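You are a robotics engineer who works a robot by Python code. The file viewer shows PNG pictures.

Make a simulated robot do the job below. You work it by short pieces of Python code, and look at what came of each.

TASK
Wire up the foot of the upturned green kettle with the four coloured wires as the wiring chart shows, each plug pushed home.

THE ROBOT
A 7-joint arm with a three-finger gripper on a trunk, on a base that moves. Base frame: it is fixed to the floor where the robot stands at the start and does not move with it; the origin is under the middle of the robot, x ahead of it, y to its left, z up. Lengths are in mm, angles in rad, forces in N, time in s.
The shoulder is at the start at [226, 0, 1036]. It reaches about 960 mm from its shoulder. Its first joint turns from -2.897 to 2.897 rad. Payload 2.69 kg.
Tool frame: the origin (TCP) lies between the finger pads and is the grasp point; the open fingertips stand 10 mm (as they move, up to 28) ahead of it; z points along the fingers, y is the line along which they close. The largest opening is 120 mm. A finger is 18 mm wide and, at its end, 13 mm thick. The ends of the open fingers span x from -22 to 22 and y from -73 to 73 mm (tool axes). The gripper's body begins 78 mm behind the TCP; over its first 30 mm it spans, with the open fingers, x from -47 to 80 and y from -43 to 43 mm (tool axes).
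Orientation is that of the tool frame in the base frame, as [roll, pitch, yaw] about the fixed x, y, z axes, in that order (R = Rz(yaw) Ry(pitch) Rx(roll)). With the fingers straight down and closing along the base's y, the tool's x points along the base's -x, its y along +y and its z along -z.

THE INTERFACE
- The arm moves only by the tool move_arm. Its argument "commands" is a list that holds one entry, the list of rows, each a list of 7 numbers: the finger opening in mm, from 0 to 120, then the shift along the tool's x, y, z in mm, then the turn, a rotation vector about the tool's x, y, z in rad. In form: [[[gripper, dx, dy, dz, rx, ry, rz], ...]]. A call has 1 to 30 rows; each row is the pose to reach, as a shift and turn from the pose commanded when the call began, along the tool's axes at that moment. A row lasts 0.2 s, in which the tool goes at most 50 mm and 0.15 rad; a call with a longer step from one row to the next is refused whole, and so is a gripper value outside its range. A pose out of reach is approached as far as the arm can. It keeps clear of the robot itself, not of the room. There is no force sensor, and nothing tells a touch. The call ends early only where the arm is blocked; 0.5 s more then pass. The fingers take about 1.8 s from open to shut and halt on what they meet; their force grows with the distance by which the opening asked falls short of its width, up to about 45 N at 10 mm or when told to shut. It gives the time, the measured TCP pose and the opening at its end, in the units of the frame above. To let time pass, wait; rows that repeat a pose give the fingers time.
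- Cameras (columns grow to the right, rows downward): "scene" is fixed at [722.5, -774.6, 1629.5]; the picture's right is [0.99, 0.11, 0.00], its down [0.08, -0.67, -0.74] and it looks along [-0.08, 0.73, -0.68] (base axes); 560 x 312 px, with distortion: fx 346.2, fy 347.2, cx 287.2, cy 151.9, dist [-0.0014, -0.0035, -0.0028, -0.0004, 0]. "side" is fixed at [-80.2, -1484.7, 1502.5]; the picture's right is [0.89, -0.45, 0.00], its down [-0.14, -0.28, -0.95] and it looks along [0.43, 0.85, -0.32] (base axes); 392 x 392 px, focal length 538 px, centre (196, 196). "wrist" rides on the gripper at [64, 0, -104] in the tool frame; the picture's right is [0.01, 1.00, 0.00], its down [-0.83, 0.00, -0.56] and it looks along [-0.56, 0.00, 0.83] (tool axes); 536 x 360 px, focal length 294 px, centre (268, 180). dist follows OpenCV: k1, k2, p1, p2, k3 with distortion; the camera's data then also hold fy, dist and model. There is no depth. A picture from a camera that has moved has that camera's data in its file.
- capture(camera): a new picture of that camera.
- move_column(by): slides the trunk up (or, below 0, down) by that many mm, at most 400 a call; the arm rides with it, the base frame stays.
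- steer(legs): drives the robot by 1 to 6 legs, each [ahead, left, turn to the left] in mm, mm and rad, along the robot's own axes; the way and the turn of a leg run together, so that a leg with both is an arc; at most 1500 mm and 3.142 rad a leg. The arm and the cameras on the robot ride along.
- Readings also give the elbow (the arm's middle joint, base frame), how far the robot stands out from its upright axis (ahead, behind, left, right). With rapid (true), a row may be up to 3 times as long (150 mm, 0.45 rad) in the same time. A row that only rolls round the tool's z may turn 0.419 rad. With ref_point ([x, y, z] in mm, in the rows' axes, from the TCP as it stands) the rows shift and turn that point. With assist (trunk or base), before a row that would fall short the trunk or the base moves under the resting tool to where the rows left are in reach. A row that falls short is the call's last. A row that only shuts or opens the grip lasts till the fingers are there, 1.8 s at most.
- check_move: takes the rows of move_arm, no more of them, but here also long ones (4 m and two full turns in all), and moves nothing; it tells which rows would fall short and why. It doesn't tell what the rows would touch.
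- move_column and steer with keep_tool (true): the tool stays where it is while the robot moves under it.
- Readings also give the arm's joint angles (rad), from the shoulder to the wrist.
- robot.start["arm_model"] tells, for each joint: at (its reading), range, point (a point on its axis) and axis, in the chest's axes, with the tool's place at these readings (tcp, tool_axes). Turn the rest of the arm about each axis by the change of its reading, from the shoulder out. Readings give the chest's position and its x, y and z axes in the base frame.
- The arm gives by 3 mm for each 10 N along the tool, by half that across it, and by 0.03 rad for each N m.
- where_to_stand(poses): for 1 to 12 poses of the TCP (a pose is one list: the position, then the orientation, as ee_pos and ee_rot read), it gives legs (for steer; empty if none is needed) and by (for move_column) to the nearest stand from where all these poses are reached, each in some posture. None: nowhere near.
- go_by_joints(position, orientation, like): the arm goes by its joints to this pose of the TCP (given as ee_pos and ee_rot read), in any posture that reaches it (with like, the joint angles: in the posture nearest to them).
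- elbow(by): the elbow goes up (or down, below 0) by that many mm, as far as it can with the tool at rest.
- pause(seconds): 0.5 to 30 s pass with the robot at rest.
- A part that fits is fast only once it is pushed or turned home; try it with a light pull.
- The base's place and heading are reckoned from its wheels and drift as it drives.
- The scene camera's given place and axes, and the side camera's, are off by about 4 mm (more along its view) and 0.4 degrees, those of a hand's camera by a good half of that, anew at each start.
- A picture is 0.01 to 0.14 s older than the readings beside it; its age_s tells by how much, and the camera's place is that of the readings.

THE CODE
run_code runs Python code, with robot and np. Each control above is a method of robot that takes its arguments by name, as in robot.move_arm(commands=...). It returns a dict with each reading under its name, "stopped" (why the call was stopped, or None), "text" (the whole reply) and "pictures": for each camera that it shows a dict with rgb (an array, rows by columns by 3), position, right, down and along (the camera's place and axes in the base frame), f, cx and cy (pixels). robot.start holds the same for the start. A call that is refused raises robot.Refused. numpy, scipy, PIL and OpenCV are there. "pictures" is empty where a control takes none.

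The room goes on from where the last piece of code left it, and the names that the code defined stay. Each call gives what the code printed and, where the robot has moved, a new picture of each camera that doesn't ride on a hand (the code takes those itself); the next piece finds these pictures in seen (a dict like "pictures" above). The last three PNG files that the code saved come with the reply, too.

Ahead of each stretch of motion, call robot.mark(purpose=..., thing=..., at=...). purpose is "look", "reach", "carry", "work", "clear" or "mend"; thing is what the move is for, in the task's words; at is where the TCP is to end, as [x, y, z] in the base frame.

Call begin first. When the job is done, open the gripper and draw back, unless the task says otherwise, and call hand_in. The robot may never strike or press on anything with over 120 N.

Request:
begin()

```text
The code runs in /workdir/runs/start0.
t: 0.0
ee_pos: [353.5, 289.3, 1169.4]
ee_rot: [3.14, 0.0, 3.141]
gripper_width: 120.1
joint angles: [-0.003, 2.07, -0.833, 1.866, -0.801, 2.011, -0.894]
elbow: [529.8, 29.4, 1228.6]
trunk travel left (down, up): [-613.0, 0.0]
robot x, y, heading: [0.7, 2.4, -0.001]
stands out: [608.0, 306.0, 371.0, 306.0]
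chest position: [126.4, 0.4, 1036.0]
chest axes: [[1.0, 0.0, 0.0], [0.0, 1.0, 0.0], [0.0, 0.0, 1.0]]
at 0 s; pictures: scene, side
```

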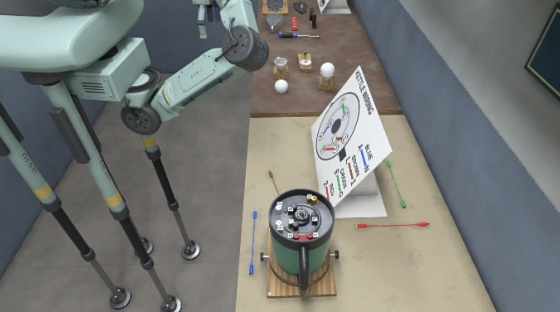

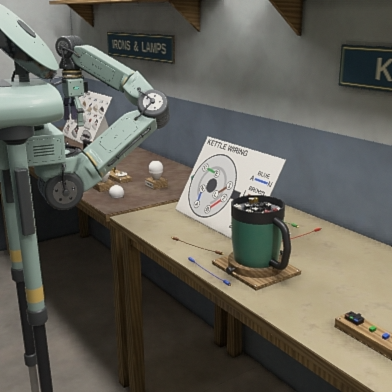

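```python
from PIL import Image
import cv2, json
print(robot.start.keys())
for k,v in robot.start.items():
    if k!='pictures': print(k, v)
for k,p in robot.start['pictures'].items():
    print(k,{a:b for a,b in p.items() if a!='rgb'}, p['rgb'].shape)
def save(rgb,name,scale=1,box=None):
    im=Image.fromarray(rgb)
    if box: im=im.crop(box)
    if scale!=1: im=im.resize((int(im.width*scale),int(im.height*scale)),Image.LANCZOS)
    im.save(name)
save(robot.start['pictures']['scene']['rgb'],'a.png',5,(230,50,450,312))
save(robot.start['pictures']['side']['rgb'],'b.png',5,(150,120,392,360))
w=robot.capture(camera='wrist')
print(w['text'])
save(w['pictures']['wrist']['rgb'],'c.png',2)
```

```text
dict_keys(['stopped', 'text', 't', 'ee_pos', 'ee_rot', 'gripper_width', 'joint angles', 'elbow', 'trunk travel left (down, up)', 'robot x, y, heading', 'stands out', 'chest position', 'chest axes', 'pictures', 'arm_model'])
stopped None
text t: 0.0
ee_pos: [353.5, 289.3, 1169.4]
ee_rot: [3.14, 0.0, 3.141]
gripper_width: 120.1
joint angles: [-0.003, 2.07, -0.833, 1.866, -0.801, 2.011, -0.894]
elbow: [529.8, 29.4, 1228.6]
trunk travel left (down, up): [-613.0, 0.0]
robot x, y, heading: [0.7, 2.4, -0.001]
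stands out: [608.0, 306.0, 371.0, 306.0]
chest position: [126.4, 0.4, 1036.0]
chest axes: [[1.0, 0.0, 0.0], [0.0, 1.0, 0.0], [0.0, 0.0, 1.0]]
t 0.0
ee_pos [353.5, 289.3, 1169.4]
ee_rot [3.14, 0.0, 3.141]
gripper_width 120.1
joint angles [-0.003, 2.07, -0.833, 1.866, -0.801, 2.011, -0.894]
elbow [529.8, 29.4, 1228.6]
trunk travel left (down, up) [-613.0, 0.0]
robot x, y, heading [0.7, 2.4, -0.001]
stands out [608.0, 306.0, 371.0, 306.0]
chest position [126.4, 0.4, 1036.0]
chest axes [[1.0, 0.0, 0.0], [0.0, 1.0, 0.0], [0.0, 0.0, 1.0]]
arm_model {'at': [-0.00332, 2.06944, -0.83252, 1.86611, -0.80128, 2.00992, -0.89361], 'range': [[-2.86234, 2.86234], [-1.15192, 2.16421], [-2.56563, 2.56563], [0.03491, 2.56563], [-2.86234, 2.86234], [-2.00713, 2.00713], [-3.00197, 3.00197]], 'point': [[100.0, 0.0, 100.0], [100.0, 0.0, 0.0], [194.8, 0.3, 51.7], [404.7, 27.1, 193.0], [365.8, 116.1, 264.3], [227.3, 288.9, 368.7], [227.2, 288.9, 298.7]], 'axis': [[0.0, 0.0, -1.0], [0.0034, -1.0, 0.0], [0.8782, 0.003, 0.4783], [-0.3514, -0.6742, 0.6495], [-0.566, 0.7057, 0.4263], [-0.7801, -0.6256, -0.0002], [-0.0006, 0.0011, -1.0]], 'slides': [False, False, False, False, False, False, False], 'tcp': [227.1, 289.1, 133.3], 'tool_axes': [[-1.0, 0.0013, 0.0006], [0.0013, 1.0, 0.0011], [-0.0006, 0.0011, -1.0]]}
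scene {'position': array([ 722.5, -774.6, 1629.5]), 'right': array([0.9936, 0.1127, 0.    ]), 'down': array([ 0.0763, -0.6725, -0.7362]), 'along': array([-0.083 ,  0.7315, -0.6768]), 'f': 346.2, 'cx': 287.2, 'cy': 151.9, 'fy': 347.2, 'dist': array([-0.0014, -0.0035, -0.0028, -0.0004,  0.    ]), 'model': 'radial', 'age_s': 0.023} (312, 560, 3)
wrist {'position': array([ 290.3,  287.6, 1274.8]), 'right': array([-3.2e-03,  1.0e+00, -2.0e-04]), 'down': array([0.8311, 0.0028, 0.5561]), 'along': array([ 0.5561,  0.0016, -0.8311]), 'f': 294.4, 'cx': 268.0, 'cy': 180.0, 'age_s': 0.034} (360, 536, 3)
side {'position': array([  -80.2, -1484.7,  1502.5]), 'right': array([ 0.8937, -0.4486,  0.    ]), 'down': array([-0.1427, -0.2843, -0.948 ]), 'along': array([ 0.4253,  0.8473, -0.3181]), 'f': 538.5, 'cx': 196.0, 'cy': 196.0, 'age_s': 0.017} (392, 392, 3)
taken
at 0 s; pictures: a.png, b.png, c.png
```

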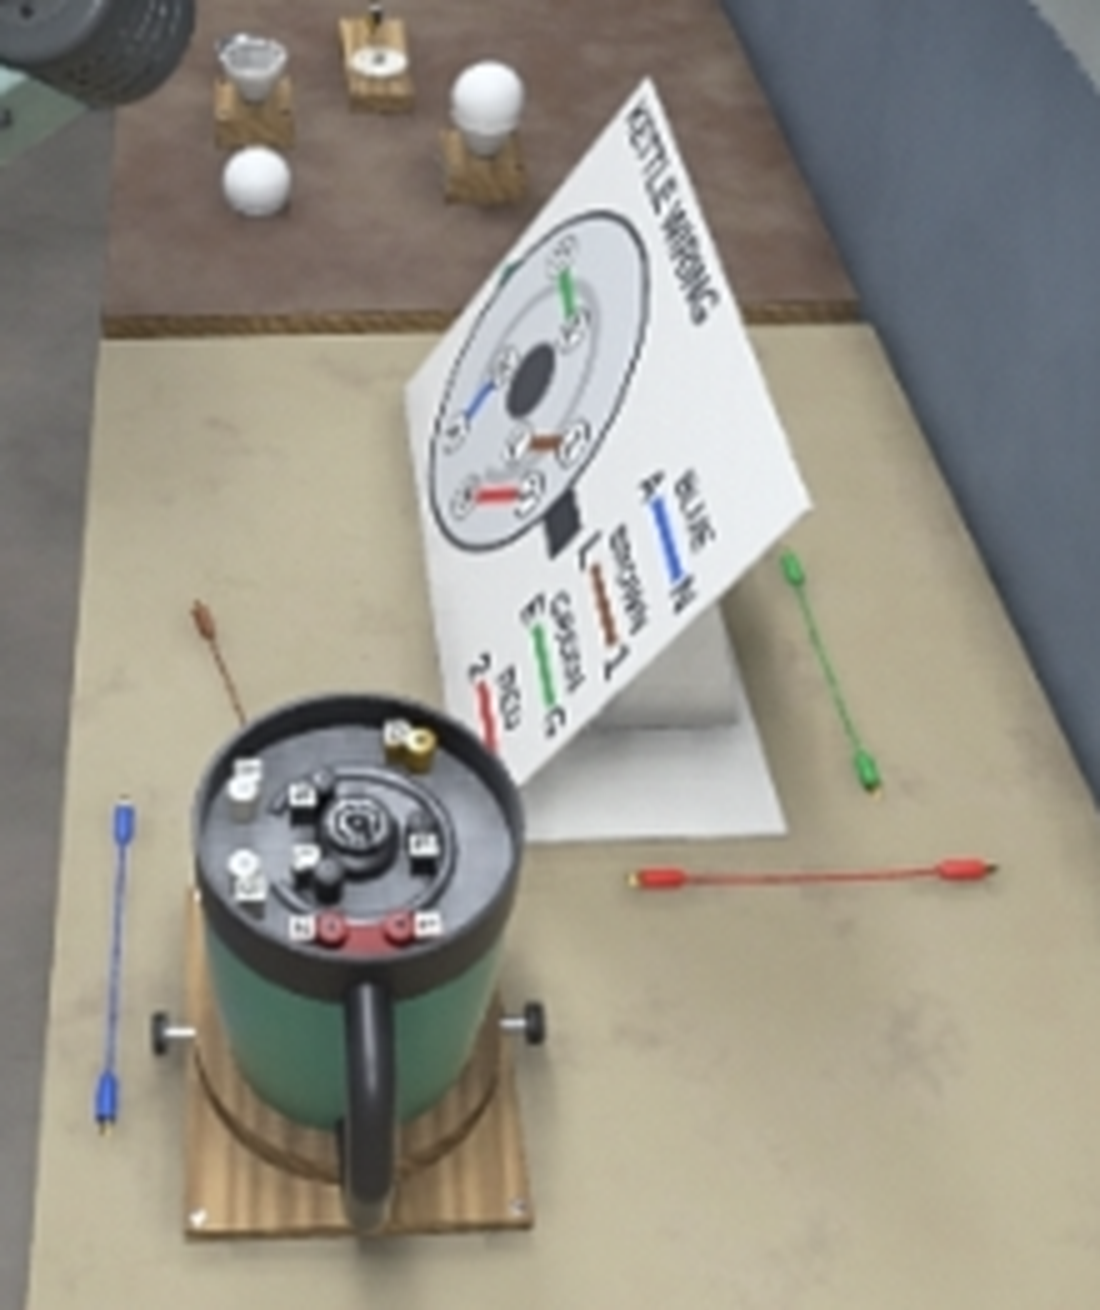

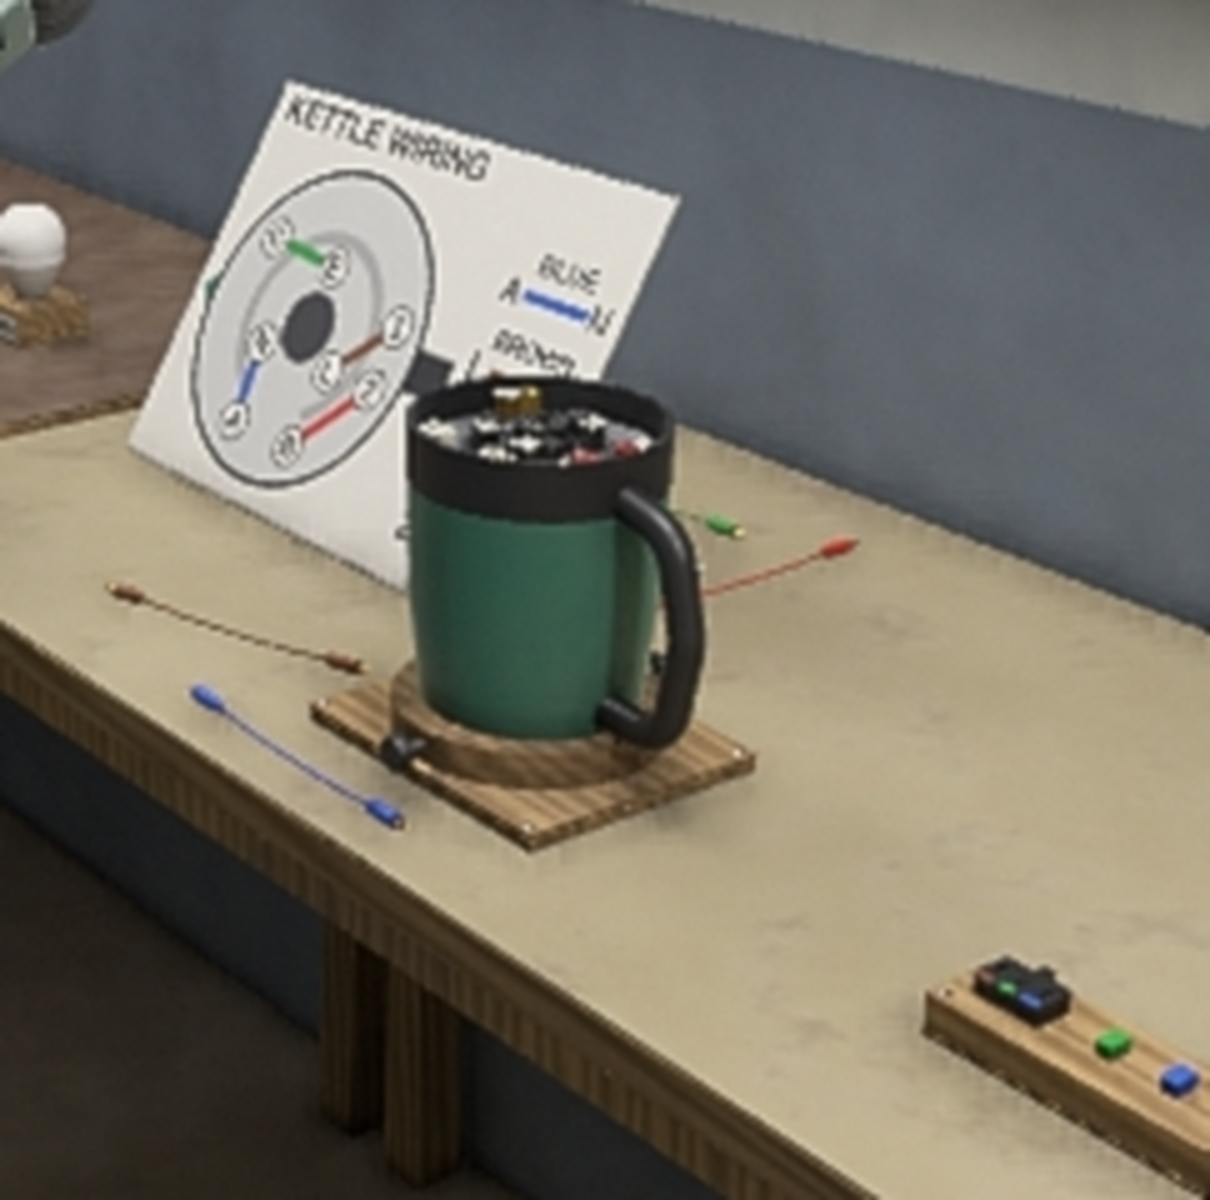

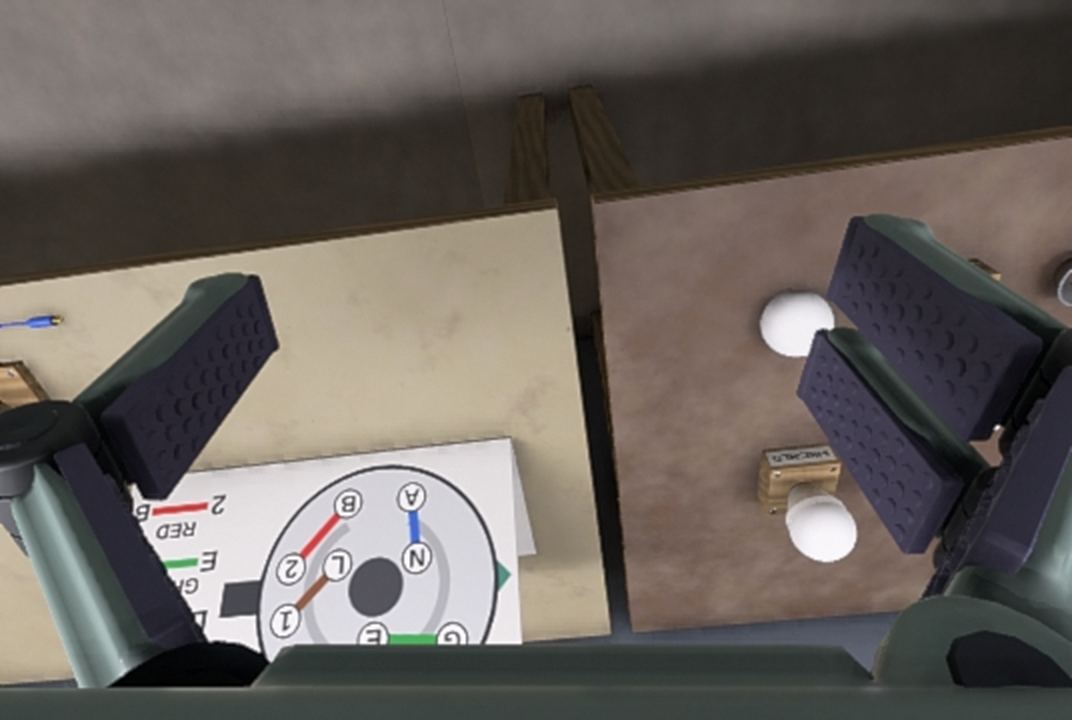

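```python
from scipy.spatial.transform import Rotation as Rot
np.set_printoptions(precision=1,suppress=True)
def ray(p,uv):
    fx=p['f']; fy=p.get('fy',fx)
    if 'dist' in p and p['dist'] is not None:
        K=np.array([[fx,0,p['cx']],[0,fy,p['cy']],[0,0,1.]])
        x,y=cv2.undistortPoints(np.array([[uv]],float),K,np.array(p['dist'],float))[0,0]
    else:
        x=(uv[0]-p['cx'])/fx; y=(uv[1]-p['cy'])/fy
    d=p['along']+x*p['right']+y*p['down']
    return np.array(p['position'],float), d/np.linalg.norm(d)
def proj(p,X):
    v=np.array(X,float)-p['position']
    z=v@p['along']; x=v@p['right']/z; y=v@p['down']/z
    fx=p['f']; fy=p.get('fy',fx)
    if 'dist' in p and p['dist'] is not None:
        k1,k2,p1,p2,k3=p['dist']; r2=x*x+y*y
        c=1+k1*r2+k2*r2*r2+k3*r2**3
        x,y=x*c+2*p1*x*y+p2*(r2+2*x*x), y*c+p1*(r2+2*y*y)+2*p2*x*y
    return np.stack([fx*x+p['cx'],fy*y+p['cy']],-1)
def tri(obs):
    A=np.zeros((3,3)); b=np.zeros(3); rs=[]
    for p,uv in obs:
        o,d=ray(p,uv); M=np.eye(3)-np.outer(d,d); A+=M; b+=M@o; rs.append((o,M))
    X=np.linalg.solve(A,b)
    return X,[round(float(np.linalg.norm(M@(X-o))),1) for o,M in rs]
def onz(p,uv,z):
    o,d=ray(p,uv); return o+d*(z-o[2])/d[2]
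S0=robot.start['pictures']['scene']; D0=robot.start['pictures']['side']; W0=w['pictures']['wrist']
a=lambda u,v:(S0,(230+u/5,50+v/5))
b=lambda u,v:(D0,(150+u/5,120+v/5))
c=lambda u,v:(W0,(u/2,v/2))
pts={'blue far plug':[a(124,822),b(207,697),c(42,322)],
'blue near plug':[a(106,1098),b(381,812)],
'brown far':[a(204,622),b(127,593)],
'red far':[a(962,869),b(836,548)],
'green near':[a(866,770),b(722,524)],
'chart top L':[a(648,75),b(287,82)],
'chart top R':[a(813,508),b(681,197)],
'chart bot L':[a(406,385),b(128,446),c(511,437)],
'board FR':[a(186,1232),b(532,838)],
'board BR':[a(533,1222),b(755,757)],
'G':[a(420,742),b(530,393)],
'knobL':[a(160,1033),b(397,752)],
}
for k,o in pts.items(): print(k,*tri(o))
```

```text
blue far plug [ 562.2 -166.   808.8] [4.2, 4.0, 2.5]
blue near plug [ 582.6 -344.1  813.4] [1.9, 1.9]
brown far [583.3 -10.3 815.8] [2.0, 2.0]
red far [1039.5 -157.1  818. ] [4.5, 4.5]
green near [993.5 -92.5 820.7] [3.9, 3.9]
chart top L [ 841.5  259.  1076.1] [1.4, 1.4]
chart top R [ 903.1 -150.5 1076.4] [2.2, 2.2]
chart bot L [701.8 260.4 808.2] [5.2, 7.0, 2.9]
board FR [ 635.1 -411.1  817.6] [3.2, 3.2]
board BR [ 799.5 -387.3  817.5] [3.0, 3.0]
G [ 727.5 -254.4 1005.7] [2.6, 2.6]
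knobL [ 607.2 -316.4  832.4] [2.9, 2.9]
at 0 s; pictures: none, as the robot has not moved
```

```python
for k,uv in {'blue1 tip':(125,797),'blue1':(124,822),'blue2':(106,1098),'blue2 tip':(104,1133),'brown1':(204,622),'red1':(660,879),'red1 tip':(629,879),'red2':(962,869),'red2 tip':(999,869),'green1':(792,568),'green2':(866,770),'green2 tip':(877,797),'table front':(103,338),'table front2':(28,1300),'wall':(870,322),'wall2':(1098,810),'stand1':(786,832),'stand2':(530,840)}.items():
    print(k,onz(*a(*uv),812))
for k,uv in {'brown1':(127,593),'brown2':(343,662),'brown2tip':(366,667),'blue1':(207,697),'blue2':(381,812),'red2':(836,548),'green2':(722,524)}.items():
    print('side',k,onz(*b(*uv),812))
for k,uv in {'G':(420,742),'A':(243,790),'B':(243,862),'2':(331,927),'1':(399,926),'L':(328,875),'N':(322,779),'E':(420,825),'ctr':(356,820)}.items():
    print(k,onz(*a(*uv),1002))
for uv in [(194,825),(524,825),(360,692),(360,962)]:
    print(onz(*a(*uv),1012))
save(S0['rgb'],'a.png',12,(262,180,342,260))
save(D0['rgb'],'b.png',12,(222,180,302,240))
```

```text
blue1 tip [ 555.9 -150.9  812. ]
blue1 [ 558.6 -169.   812. ]
blue2 [ 580.9 -341.6  812. ]
blue2 tip [ 583.5 -360.4  812. ]
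brown1 [581.3  -4.5 812. ]
red1 [ 867.9 -174.3  812. ]
red1 tip [ 850.4 -176.3  812. ]
red2 [1039.4 -148.4  812. ]
red2 tip [1060.4 -146.1  812. ]
green1 [967.4  89.3 812. ]
green2 [994.3 -81.3 812. ]
green2 tip [ 998.2 -101.3  812. ]
table front [458.  288.9 812. ]
table front2 [ 564.  -446.2  812. ]
wall [1056.3  377.2  812. ]
wall2 [1126.   -96.9  812. ]
stand1 [ 942.1 -133.1  812. ]
stand2 [ 794.3 -155.3  812. ]
side brown1 [587.   -5.7 812. ]
side brown2 [ 660.7 -163.4  812. ]
side brown2tip [ 669.7 -176.1  812. ]
side blue1 [ 563.9 -170.8  812. ]
side blue2 [ 584.3 -344.4  812. ]
side red2 [1050.1 -151.1  812. ]
side green2 [1007.5  -80.3  812. ]
G [ 725.9 -248.6 1002. ]
A [ 647.3 -285.9 1002. ]
B [ 652.5 -325.2 1002. ]
2 [ 694.1 -354.2 1002. ]
1 [ 722.7 -350.4 1002. ]
L [ 690.3 -327.9 1002. ]
N [ 682.5 -275.5 1002. ]
E [ 728.6 -296.5 1002. ]
ctr [ 699.9 -296.9 1002. ]
[ 629.6 -315.3 1012. ]
[ 774.1 -299.  1012. ]
[ 695.9 -229.7 1012. ]
[ 707.9 -376.3 1012. ]
at 0 s; pictures: a.png, b.png
```

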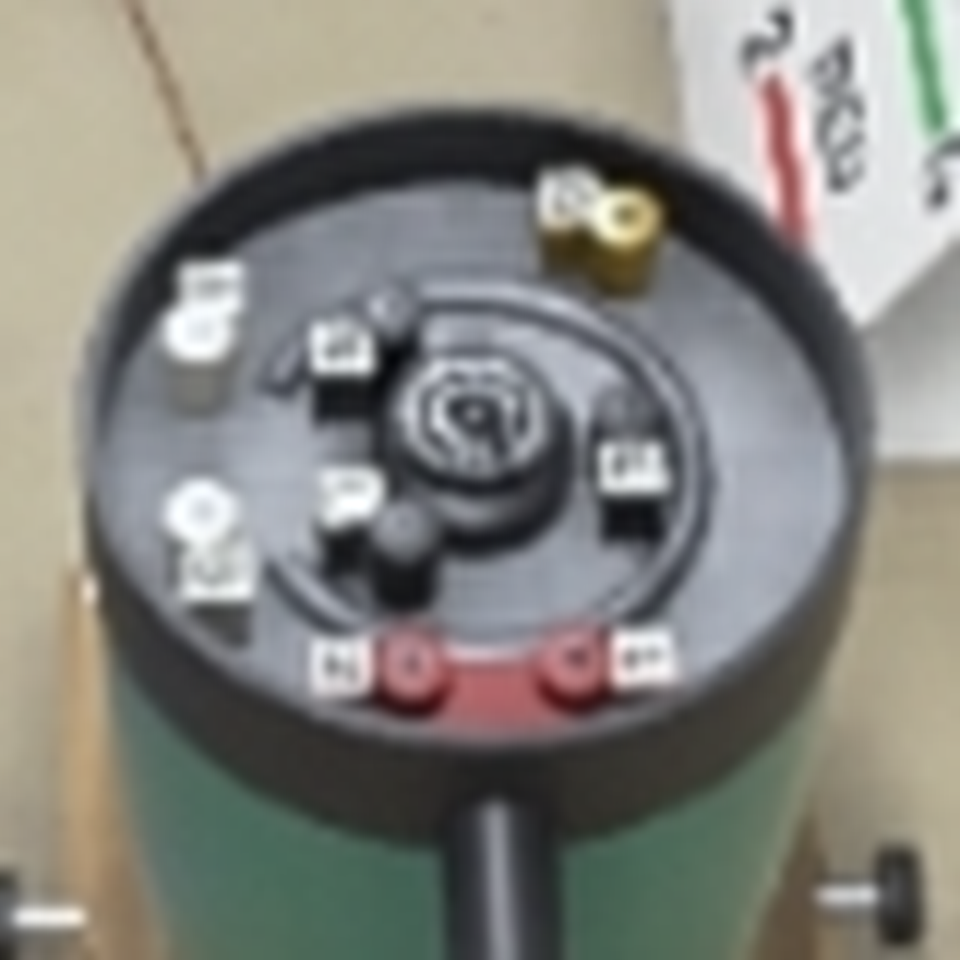

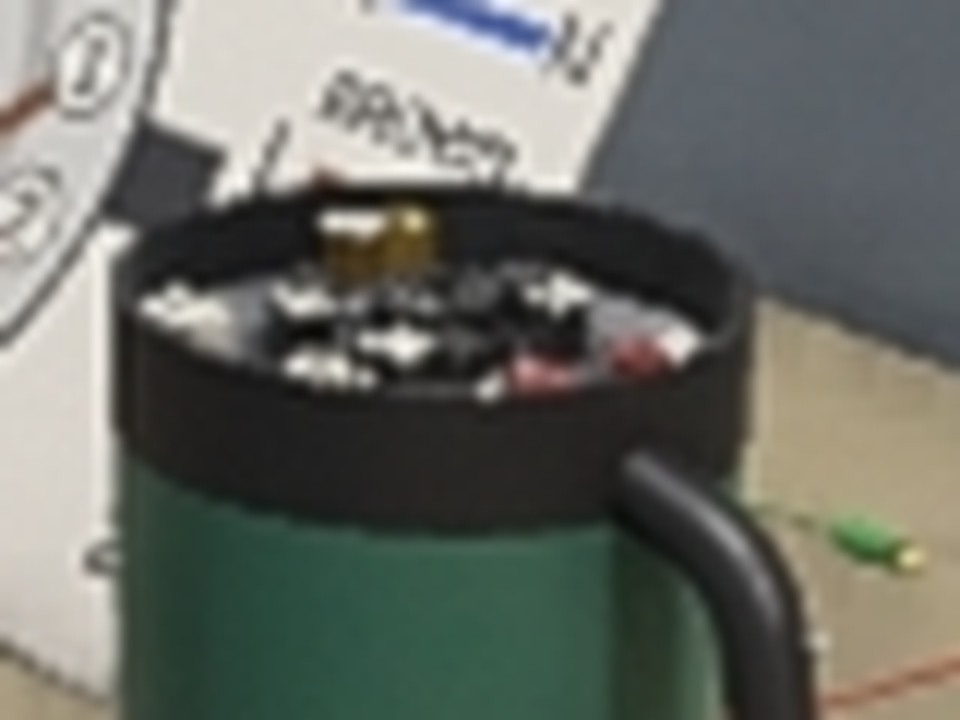

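```python
from scipy.spatial.transform import Slerp
from scipy.optimize import least_squares
AM=robot.start['arm_model']
def RofE(e): return Rot.from_euler('xyz',e).as_matrix()
def EofR(R): return Rot.from_matrix(R).as_euler('xyz')
def unit(v): v=np.array(v,float); return v/np.linalg.norm(v)
def Rzx(z,x):
    z=unit(z); x=np.array(x,float); x=unit(x-z*(x@z)); return np.stack([x,np.cross(z,x),z],1)
ST={'p':np.array(robot.start['ee_pos'],float),'R':RofE(robot.start['ee_rot']),'g':120.,'r':robot.start}
def fk(q,chest=None,axes=None):
    r=ST['r']; chest=np.array(r['chest position'] if chest is None else chest,float); A=np.array(r['chest axes'] if axes is None else axes,float).T
    R=np.eye(3); t=np.zeros(3); P=[]
    for i in range(7):
        p=np.array(AM['point'][i]); ax=unit(AM['axis'][i])
        P.append(chest+A@(R@p+t))
        Ri=Rot.from_rotvec(ax*(q[i]-AM['at'][i])).as_matrix()
        t=t+R@(p-Ri@p); R=R@Ri
    return chest+A@(R@np.array(AM['tcp'])+t), A@R@np.array(AM['tool_axes']).T, np.array(P)
LO=np.array(AM['range'])[:,0]; HI=np.array(AM['range'])[:,1]
def ik(p,R,q0,chest=None,axes=None,wq=0.5):
    def f(q):
        a,B,_=fk(q,chest,axes)
        return np.r_[a-p,300*Rot.from_matrix(B@R.T).as_rotvec(),wq*(q-q0)]
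    s=least_squares(f,np.clip(q0,LO+1e-3,HI-1e-3),bounds=(LO,HI))
    return s.x,np.linalg.norm(s.fun[:6])
def plan(wps,v=40,wr=0.12,ease=True,p0=None,R0=None,g0=None):
    """wps: list of (p,R,g); returns list of absolute poses, rounded at corners, eased at both ends"""
    P=[ST['p'] if p0 is None else p0]; Rs=[ST['R'] if R0 is None else R0]; G=[ST['g'] if g0 is None else g0]
    for p,R,g in wps:
        P.append(np.array(p,float) if p is not None else P[-1]); Rs.append(R if R is not None else Rs[-1]); G.append(g if g is not None else G[-1])
    T=[0]
    for i in range(1,len(P)):
        T.append(T[-1]+max(np.linalg.norm(P[i]-P[i-1])/v,Rot.from_matrix(Rs[i]@Rs[i-1].T).magnitude()/wr,1e-3))
    T=np.array(T); sl=Slerp(T,Rot.from_matrix(np.array(Rs))); P=np.array(P)
    n=int(np.ceil(T[-1]))+(2 if ease and T[-1]>2 else 0); n=max(n,1)
    wts=np.ones(n)
    if ease and n>=4: wts[0]=wts[-1]=0.35; wts[1]=wts[-2]=0.75
    ts=np.cumsum(wts)/wts.sum()*T[-1]; ts[-1]=T[-1]; ts=np.clip(ts,0,T[-1])
    return [(np.array([np.interp(t,T,P[:,k]) for k in range(3)]),sl(t).as_matrix(),float(np.interp(t,T,G))) for t in ts]
def rows_of(poses):
    p0,R0=ST['p'],ST['R']
    return [[float(g)]+list(map(float,R0.T@(p-p0)))+list(map(float,Rot.from_matrix(R0.T@R).as_rotvec())) for p,R,g in poses]
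def report(r):
    ST['r']=r
    pm=np.array(r['ee_pos']); Rm=RofE(r['ee_rot'])
    print('t',r['t'],'pos',pm,'err',pm-ST['p'],'roterr(mrad)',1000*Rot.from_matrix(Rm@ST['R'].T).as_rotvec(),'g',r['gripper_width'],'stopped',r['stopped'])
    print('  q',r['joint angles'],'elbow',r['elbow'],'chest',r['chest position'])
def run(poses,**kw):
    while poses:
        ch,poses=poses[:30],poses[30:]
        r=robot.move_arm(commands=[rows_of(ch)],**kw)
        ST['p'],ST['R'],ST['g']=ch[-1]
        report(r)
        if r['stopped']:
            print(r['text']); sync(r); break
    return r
def sync(r):
    ST['r']=r; ST['p']=np.array(r['ee_pos'],float); ST['R']=RofE(r['ee_rot'])
def go(wps,v=40,wr=0.12,**kw): return run(plan(wps,v,wr),**kw)
def chk(wps,v=40,wr=0.12):
    ps=plan(wps,v,wr)
    if len(ps)>30: ps=[ps[int(round(i))] for i in np.linspace(0,len(ps)-1,30)]
    print(robot.check_move(commands=[rows_of(ps)])['text'])
V={}
def snap(name,cam='wrist'):
    r=robot.capture(camera=cam); p=r['pictures'][cam]
    p['ee_p']=np.array(ST['r']['ee_pos'],float); p['ee_R']=RofE(ST['r']['ee_rot']); V[name]=p; return p
def down(az,tilt=0):
    """fingers down; the camera looks toward azimuth az (deg); tilt leans the fingers toward az"""
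    d=np.array([np.cos(np.radians(az)),np.sin(np.radians(az)),0]); t=np.radians(tilt)
    return Rzx(d*np.sin(t)+np.array([0,0,-np.cos(t)]),-d*np.cos(t)+np.array([0,0,-np.sin(t)]))
print(fk(np.array(robot.start['joint angles'])))
q=np.array(robot.start['joint angles'])
for p,R in [((640,-215,1085),down(-45)),((650,-300,1070),down(0)),((559,-169,900),down(97)),((559,-169,836),down(97))]:
    q,e=ik(np.array(p),R,q); print(np.round(q,2).tolist(),e,fk(q)[2][3])
chk([((640,-215,1085),down(-45),120),((650,-300,1070),down(0),120)])
```

```text
(array([ 353.7,  289.3, 1169.3]), array([[-1.,  0.,  0.],
       [ 0.,  1., -0.],
       [-0., -0., -1.]]), array([[ 226.4,    0.4, 1136. ],
       [ 226.4,    0.4, 1036. ],
       [ 321.2,    0.7, 1087.8],
       [ 531. ,   27.4, 1229.2],
       [ 492.1,  116.5, 1300.4],
       [ 353.7,  289.4, 1404.7],
       [ 353.7,  289.3, 1334.7]]))
[1.34, 1.87, -1.09, 1.63, -1.21, 2.01, -1.91] 0.00158010093915133 [ 335.6 -322.5 1157. ]
[1.37, 1.84, -1.15, 1.45, -1.33, 2.01, -2.95] 0.0014187518418760077 [ 326.8 -329.4 1145.5]
[1.15, 1.55, -1.19, 2.57, -1.34, 2.01, -3.0] 212.79948387450122 [ 404.8 -314.1 1042.9]
[1.12, 1.5, -1.41, 2.57, -1.54, 2.01, -3.0] 214.9342015235335 [ 413.7 -308.5 1017.3]
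every row is in reach
at 0 s; pictures: scene, side
```

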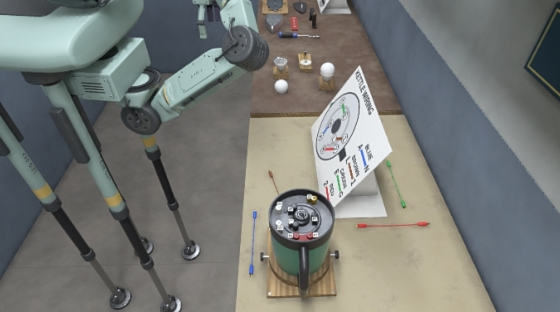

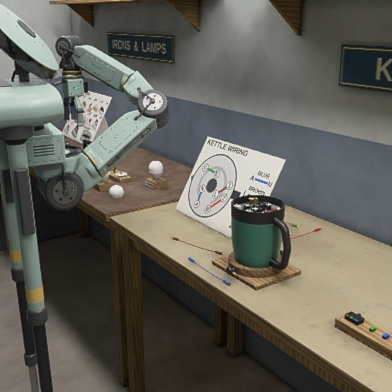

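```python
rng=np.random.default_rng(0)
def sols(p,R,chest=None,axes=None,n=25,front=True):
    out=[]
    for i in range(n):
        q0=np.array([rng.uniform(-1.2,1.8),rng.uniform(1,2.1),rng.uniform(-1.5,1.5),rng.uniform(.5,2),rng.uniform(-2.5,2.5),rng.uniform(-2,2),rng.uniform(-3,3)])
        q,e=ik(np.array(p,float),R,q0,chest,axes,wq=0.2)
        if e<0.5: out.append(q)
    return out
def show(name,p,R,chest=None,axes=None,n=25,k=4):
    o=sols(p,R,chest,axes,n)
    o.sort(key=lambda q:-np.min(np.minimum(q-LO,HI-q)))
    print(name,len(o))
    for q in o[:k]: print('   ',np.round(q,2).tolist(),'elb',fk(q,chest,axes)[2][3])
show('blue1',(559,-169,836),down(97))
show('blue2',(581,-342,836),down(-83))
show('brown1',(583,-5,836),down(115))
show('brown2',(660,-163,836),down(-65))
show('A horiz',(625,-280,1025),down(-17,85))
show('B horiz',(630,-335,1025),down(20,85))
show('vert az0',(682,-275,1045),down(0))
show('vert az-90',(682,-275,1045),down(-90))
show('vert az180',(682,-275,1045),down(180))
show('vert az90',(682,-275,1045),down(90))
```

```text
blue1 16
    [1.6, 1.71, -1.53, 2.25, 1.7, -1.52, -1.05] elb [ 250.3 -357.1 1085.8]
    [-0.66, 1.75, 1.55, 2.25, 1.42, 1.47, -0.13] elb [ 527.2  190.  1102.1]
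    [1.55, 1.31, -1.33, 2.25, -1.63, 1.92, 2.11] elb [ 268.9 -348.7  951.5]
    [1.52, 1.23, -1.29, 2.25, -1.67, 2.0, 2.1] elb [ 275.9 -340.4  925.3]
blue2 18
    [-0.15, 1.65, 1.54, 1.83, -1.66, -1.58, -0.23] elb [ 586.3   19.7 1066.3]
    [1.69, 1.61, -1.51, 1.83, 1.62, -1.62, 1.6] elb [ 220.2 -360.9 1051.5]
    [1.68, 1.81, -1.66, 1.83, 1.78, -1.42, 1.57] elb [ 222.2 -352.1 1117.1]
    [-0.15, 1.57, 1.48, 1.83, -1.59, -1.66, -0.24] elb [ 587.7   18.1 1037.6]
brown1 18
    [1.18, 1.78, -1.56, 2.3, -1.4, 1.44, 2.25] elb [ 394.2 -310.9 1112.1]
    [1.18, 1.8, -1.57, 2.3, 1.75, -1.42, -0.9] elb [ 393.4 -309.3 1119.7]
    [-1.14, 1.71, 1.52, 2.3, 1.44, 1.52, -0.02] elb [ 406.1  310.2 1086.4]
    [1.17, 1.96, -1.64, 2.3, -1.31, 1.27, 2.21] elb [ 388.6 -293.4 1170.9]
brown2 23
    [-0.61, 1.69, 1.56, 1.94, -1.69, -1.53, -0.19] elb [ 538.5  177.7 1080.4]
    [1.33, 1.65, -1.53, 1.94, -1.49, 1.58, -1.4] elb [ 344.7 -340.2 1064.4]
    [1.33, 1.78, -1.62, 1.94, -1.4, 1.45, -1.41] elb [ 343.4 -334.2 1107.7]
    [1.33, 1.6, -1.5, 1.94, -1.51, 1.62, -1.39] elb [ 345.6 -340.8 1050.5]
A horiz 22
    [0.83, 0.33, 0.05, 2.56, -2.56, 1.45, 2.99] elb [ 325.4 -110.7  706.3]
    [2.14, 1.32, -1.46, 2.56, 0.38, -0.77, 1.08] elb [  66.5 -312.7  951. ]
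    [2.12, 1.2, -1.41, 2.56, 0.46, -0.82, 0.92] elb [  78.7 -304.5  909.4]
    [-0.39, 1.45, 1.5, 2.56, -0.04, -1.87, -1.46] elb [570.7 104.2 997. ]
B horiz 18
    [2.11, 1.3, -1.36, 1.98, -0.75, 0.65, 2.21] elb [  76.  -316.2  946.7]
    [1.62, 0.69, -0.57, 1.98, 1.66, -1.32, -0.56] elb [ 232.5 -251.1  776.1]
    [2.11, 1.31, -1.37, 1.98, 2.4, -0.65, -0.95] elb [  75.1 -316.5  949.4]
    [2.12, 1.89, -1.76, 1.98, -2.61, -0.58, -1.98] elb [  77.2 -311.2 1143.3]
vert az0 21
    [-0.25, 1.95, 1.34, 1.45, 1.21, 1.83, 1.85] elb [ 556.5   47.8 1176.1]
    [-0.26, 2.0, 1.39, 1.45, 1.16, 1.78, 1.87] elb [ 549.7   49.5 1190.5]
    [-0.26, 2.03, 1.43, 1.45, 1.12, 1.75, 1.88] elb [ 544.4   50.  1201. ]
    [1.31, 1.86, -1.24, 1.45, -1.31, 1.92, -2.9] elb [ 348.  -320.9 1149.1]
vert az-90 16
    [1.34, 1.96, -1.35, 1.45, -1.2, 1.82, -1.37] elb [ 336.4 -312.5 1180.3]
    [-0.24, 1.94, 1.33, 1.45, -1.92, -1.83, 0.27] elb [ 557.1   47.7 1174.6]
    [-0.25, 1.98, 1.37, 1.45, 1.18, 1.8, -2.85] elb [ 552.    49.1 1185.9]
    [1.36, 2.13, -1.53, 1.45, -1.02, 1.67, -1.44] elb [ 324.4 -290.1 1227.8]
vert az180 18
    [1.35, 2.01, -1.41, 1.45, -1.14, 1.77, 0.18] elb [ 331.8 -306.6 1195.6]
    [-0.26, 2.03, 1.42, 1.45, 1.13, 1.76, -1.26] elb [ 545.4   50.  1199.1]
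    [-0.23, 1.88, 1.27, 1.45, 1.28, 1.9, -1.32] elb [ 564.8   43.9 1156. ]
    [-0.27, 2.09, 1.5, 1.45, -2.09, -1.7, 1.91] elb [ 534.8   49.6 1218.5]
vert az90 20
    [-0.25, 1.99, 1.38, 1.45, 1.17, 1.79, 0.29] elb [ 551.2   49.2 1187.5]
    [-0.22, 1.85, 1.24, 1.45, 1.31, 1.92, 0.24] elb [ 567.9   41.6 1147.8]
    [-0.27, 2.1, 1.5, 1.45, 1.05, 1.69, 0.34] elb [ 534.2   49.5 1219.5]
    [-0.27, 2.16, 1.57, 1.45, -2.16, -1.64, -2.77] elb [ 523.2   47.2 1237.3]
at 0 s; pictures: none, as the robot has not moved
```

```python
robot.mark(purpose='look',thing='foot of the green kettle',at=[678,-238,1075])
go([((678,-238,1075),down(-70),120)],v=45)
p=snap('k1'); save(p['rgb'],'a.png',2.5); print({a:b for a,b in p.items() if a!='rgb'})
```

```text
t 3.8 pos [ 676.3 -236.9 1072.9] err [-1.7  1.1 -2.1] roterr(mrad) [1.7 1.2 4.1] g 120.1 stopped None
  q [1.29, 1.923, -1.22, 1.484, -1.225, 1.93, -1.6] elbow [350.4, -311.6, 1171.5] chest [126.3, 0.5, 1035.8]
{'position': array([ 654.9, -177.4, 1177.5]), 'right': array([ 0.9,  0.3, -0. ]), 'down': array([ 0.3, -0.8,  0.6]), 'along': array([ 0.2, -0.5, -0.8]), 'f': 294.4, 'cx': 268.0, 'cy': 180.0, 'age_s': 0.028, 'ee_p': array([ 676.3, -236.9, 1072.9]), 'ee_R': array([[-0.3,  0.9, -0. ],
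       [ 0.9,  0.3,  0. ],
       [ 0. , -0. , -1. ]])}
at 4 s; pictures: scene, side, a.png
```

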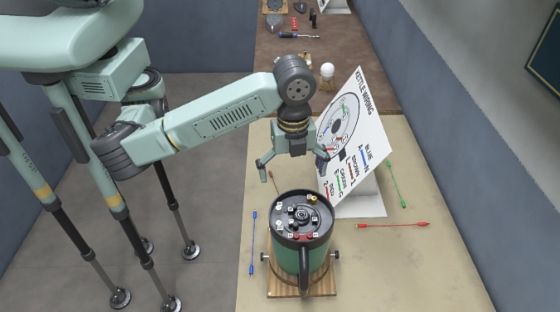

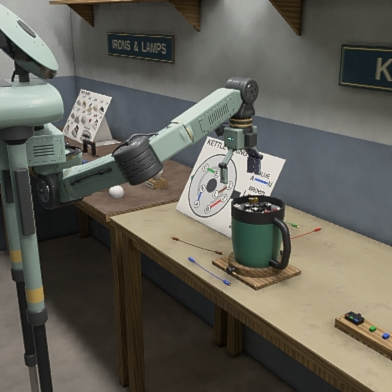

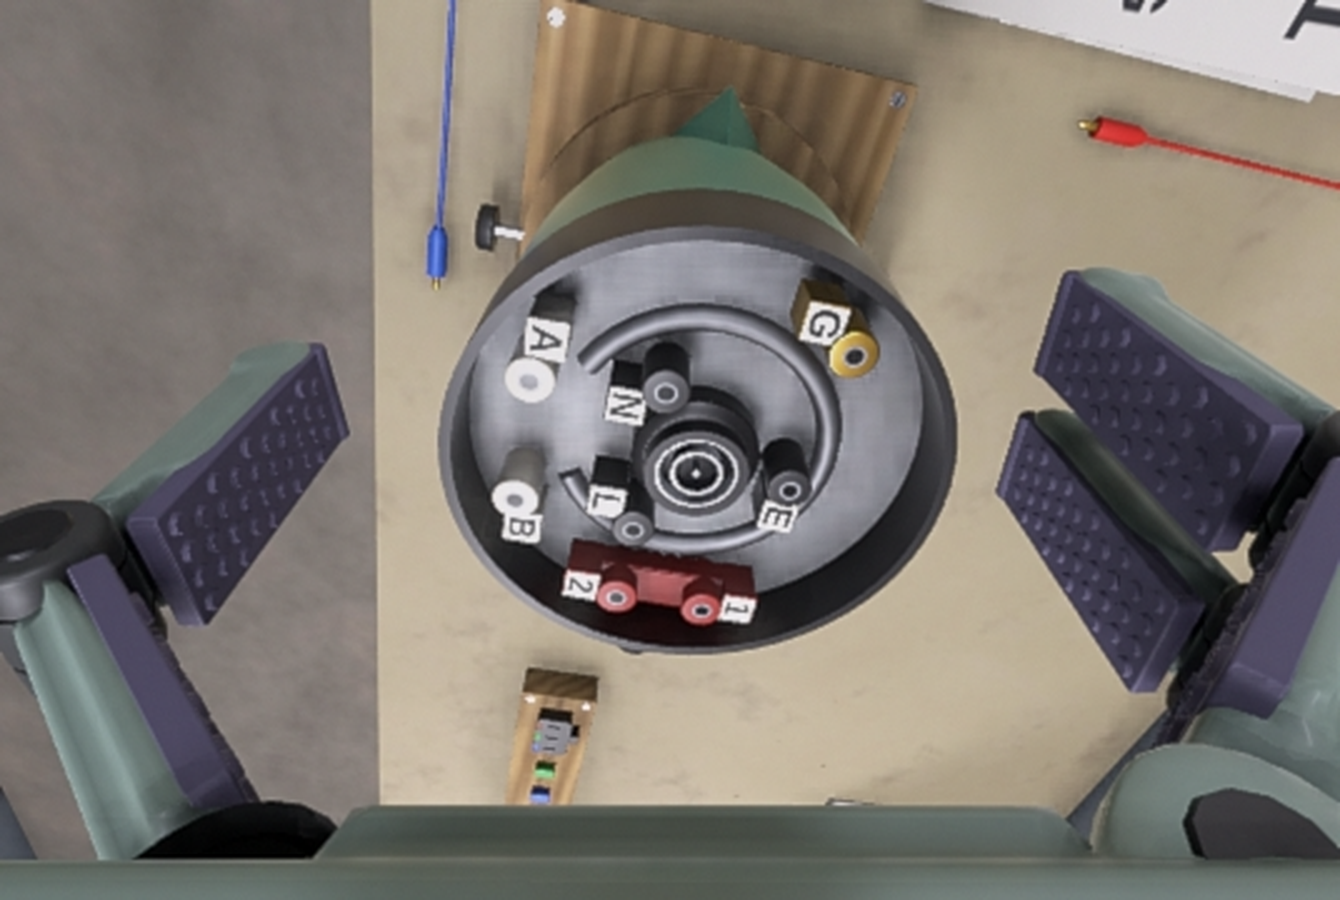

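```python
robot.mark(purpose='look',thing='foot of the green kettle',at=[630,-285,1058])
go([((630,-285,1058),down(-15),100)],v=40)
p=snap('k2'); save(p['rgb'],'a.png',2.5)
```

```text
t 6.1 pos [ 628.8 -285.8 1057.9] err [-1.2 -0.8 -0.1] roterr(mrad) [ 3.5 -0.9 -2.8] g 101.1 stopped None
  q [1.459, 1.885, -1.199, 1.578, -1.23, 1.922, -2.639] elbow [296.5, -334.9, 1160.3] chest [124.9, -0.4, 1035.6]
at 6 s; pictures: scene, side, a.png
```

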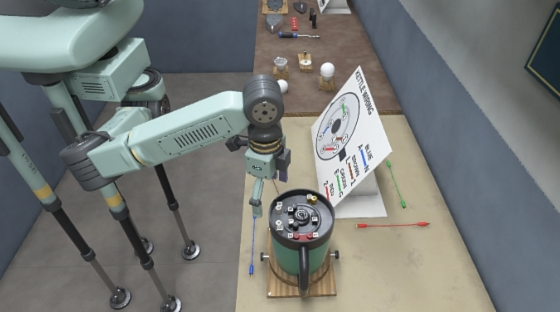

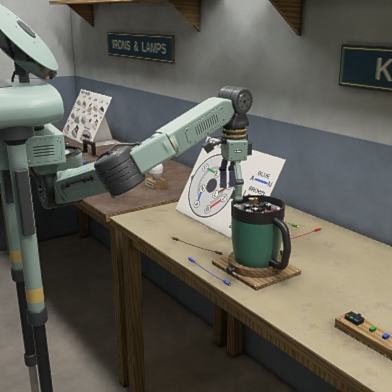

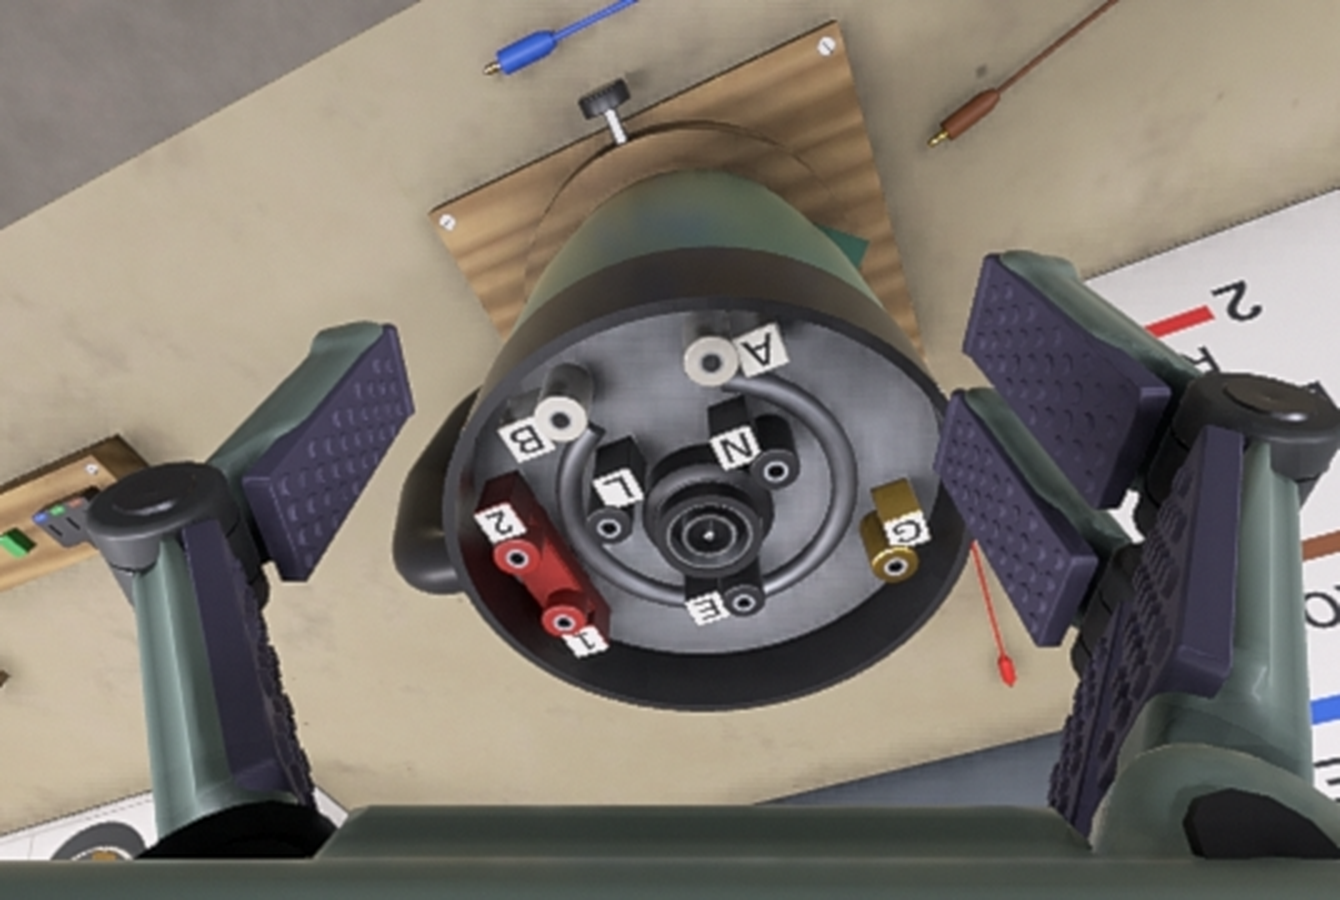

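```python
# pixel convention: resized coordinate u_big -> u = u_big/scale (pixel edges), cx=268 is the picture's middle
k1=lambda u,v:(V['k1'],(u/2.5,v/2.5)); k2=lambda u,v:(V['k2'],(u/2.5,v/2.5))
OBS={'A':[k1(530,381),k2(710,361)],'B':[k1(515,499),k2(560,419)],'N':[k1(666,392),k2(775,470)],'L':[k1(632,529),k2(608,527)],'E':[k1(790,490),k2(743,601)],'G':[k1(854,356),k2(895,567)],'2':[k1(617,597),k2(516,557)],'1':[k1(702,610),k2(564,623)],'ctr':[k1(697,473),k2(710,535)],
'screw1':[k1(556,17),k2(826,46)],'bluetip':[k1(436,289),k2(484,71)],'bluesh':[k1(437,277),k2(501,64)],'bluerear':[k1(439,226),k2(557,38)],'knob':[k1(487,227),k2(603,97)]}
for k,o in OBS.items(): print(k,*tri(o))
save(V['k1']['rgb'],'a.png',6,(170,80,390,270))
save(V['k2']['rgb'],'b.png',6,(170,110,400,290))
save(V['k2']['rgb'],'c.png',6,(180,0,420,80))
```

```text
A [ 651.6 -281.   997.2] [0.7, 0.7]
B [ 657.6 -322.7  997.3] [0.5, 0.5]
N [ 688.1 -271.1  997.8] [0.5, 0.5]
L [ 695.1 -321.2  997.9] [0.2, 0.2]
E [ 735.1 -289.9  997.7] [0.6, 0.6]
G [ 731.5 -242.8  999. ] [0.3, 0.3]
2 [ 700.  -351.8  997. ] [0.4, 0.4]
1 [ 728.9 -346.6  998.2] [0.2, 0.2]
ctr [ 706.2 -293.7  997.8] [0.6, 0.6]
screw1 [ 615.1 -212.8  809.4] [0.8, 0.8]
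bluetip [ 587.1 -358.3  799.5] [0.8, 0.8]
bluesh [ 586.6 -349.6  802.7] [1.2, 1.2]
bluerear [ 583.2 -322.2  803.9] [0.8, 0.8]
knob [ 608.2 -308.5  819.8] [0.8, 0.8]
at 6 s; pictures: a.png, b.png, c.png
```

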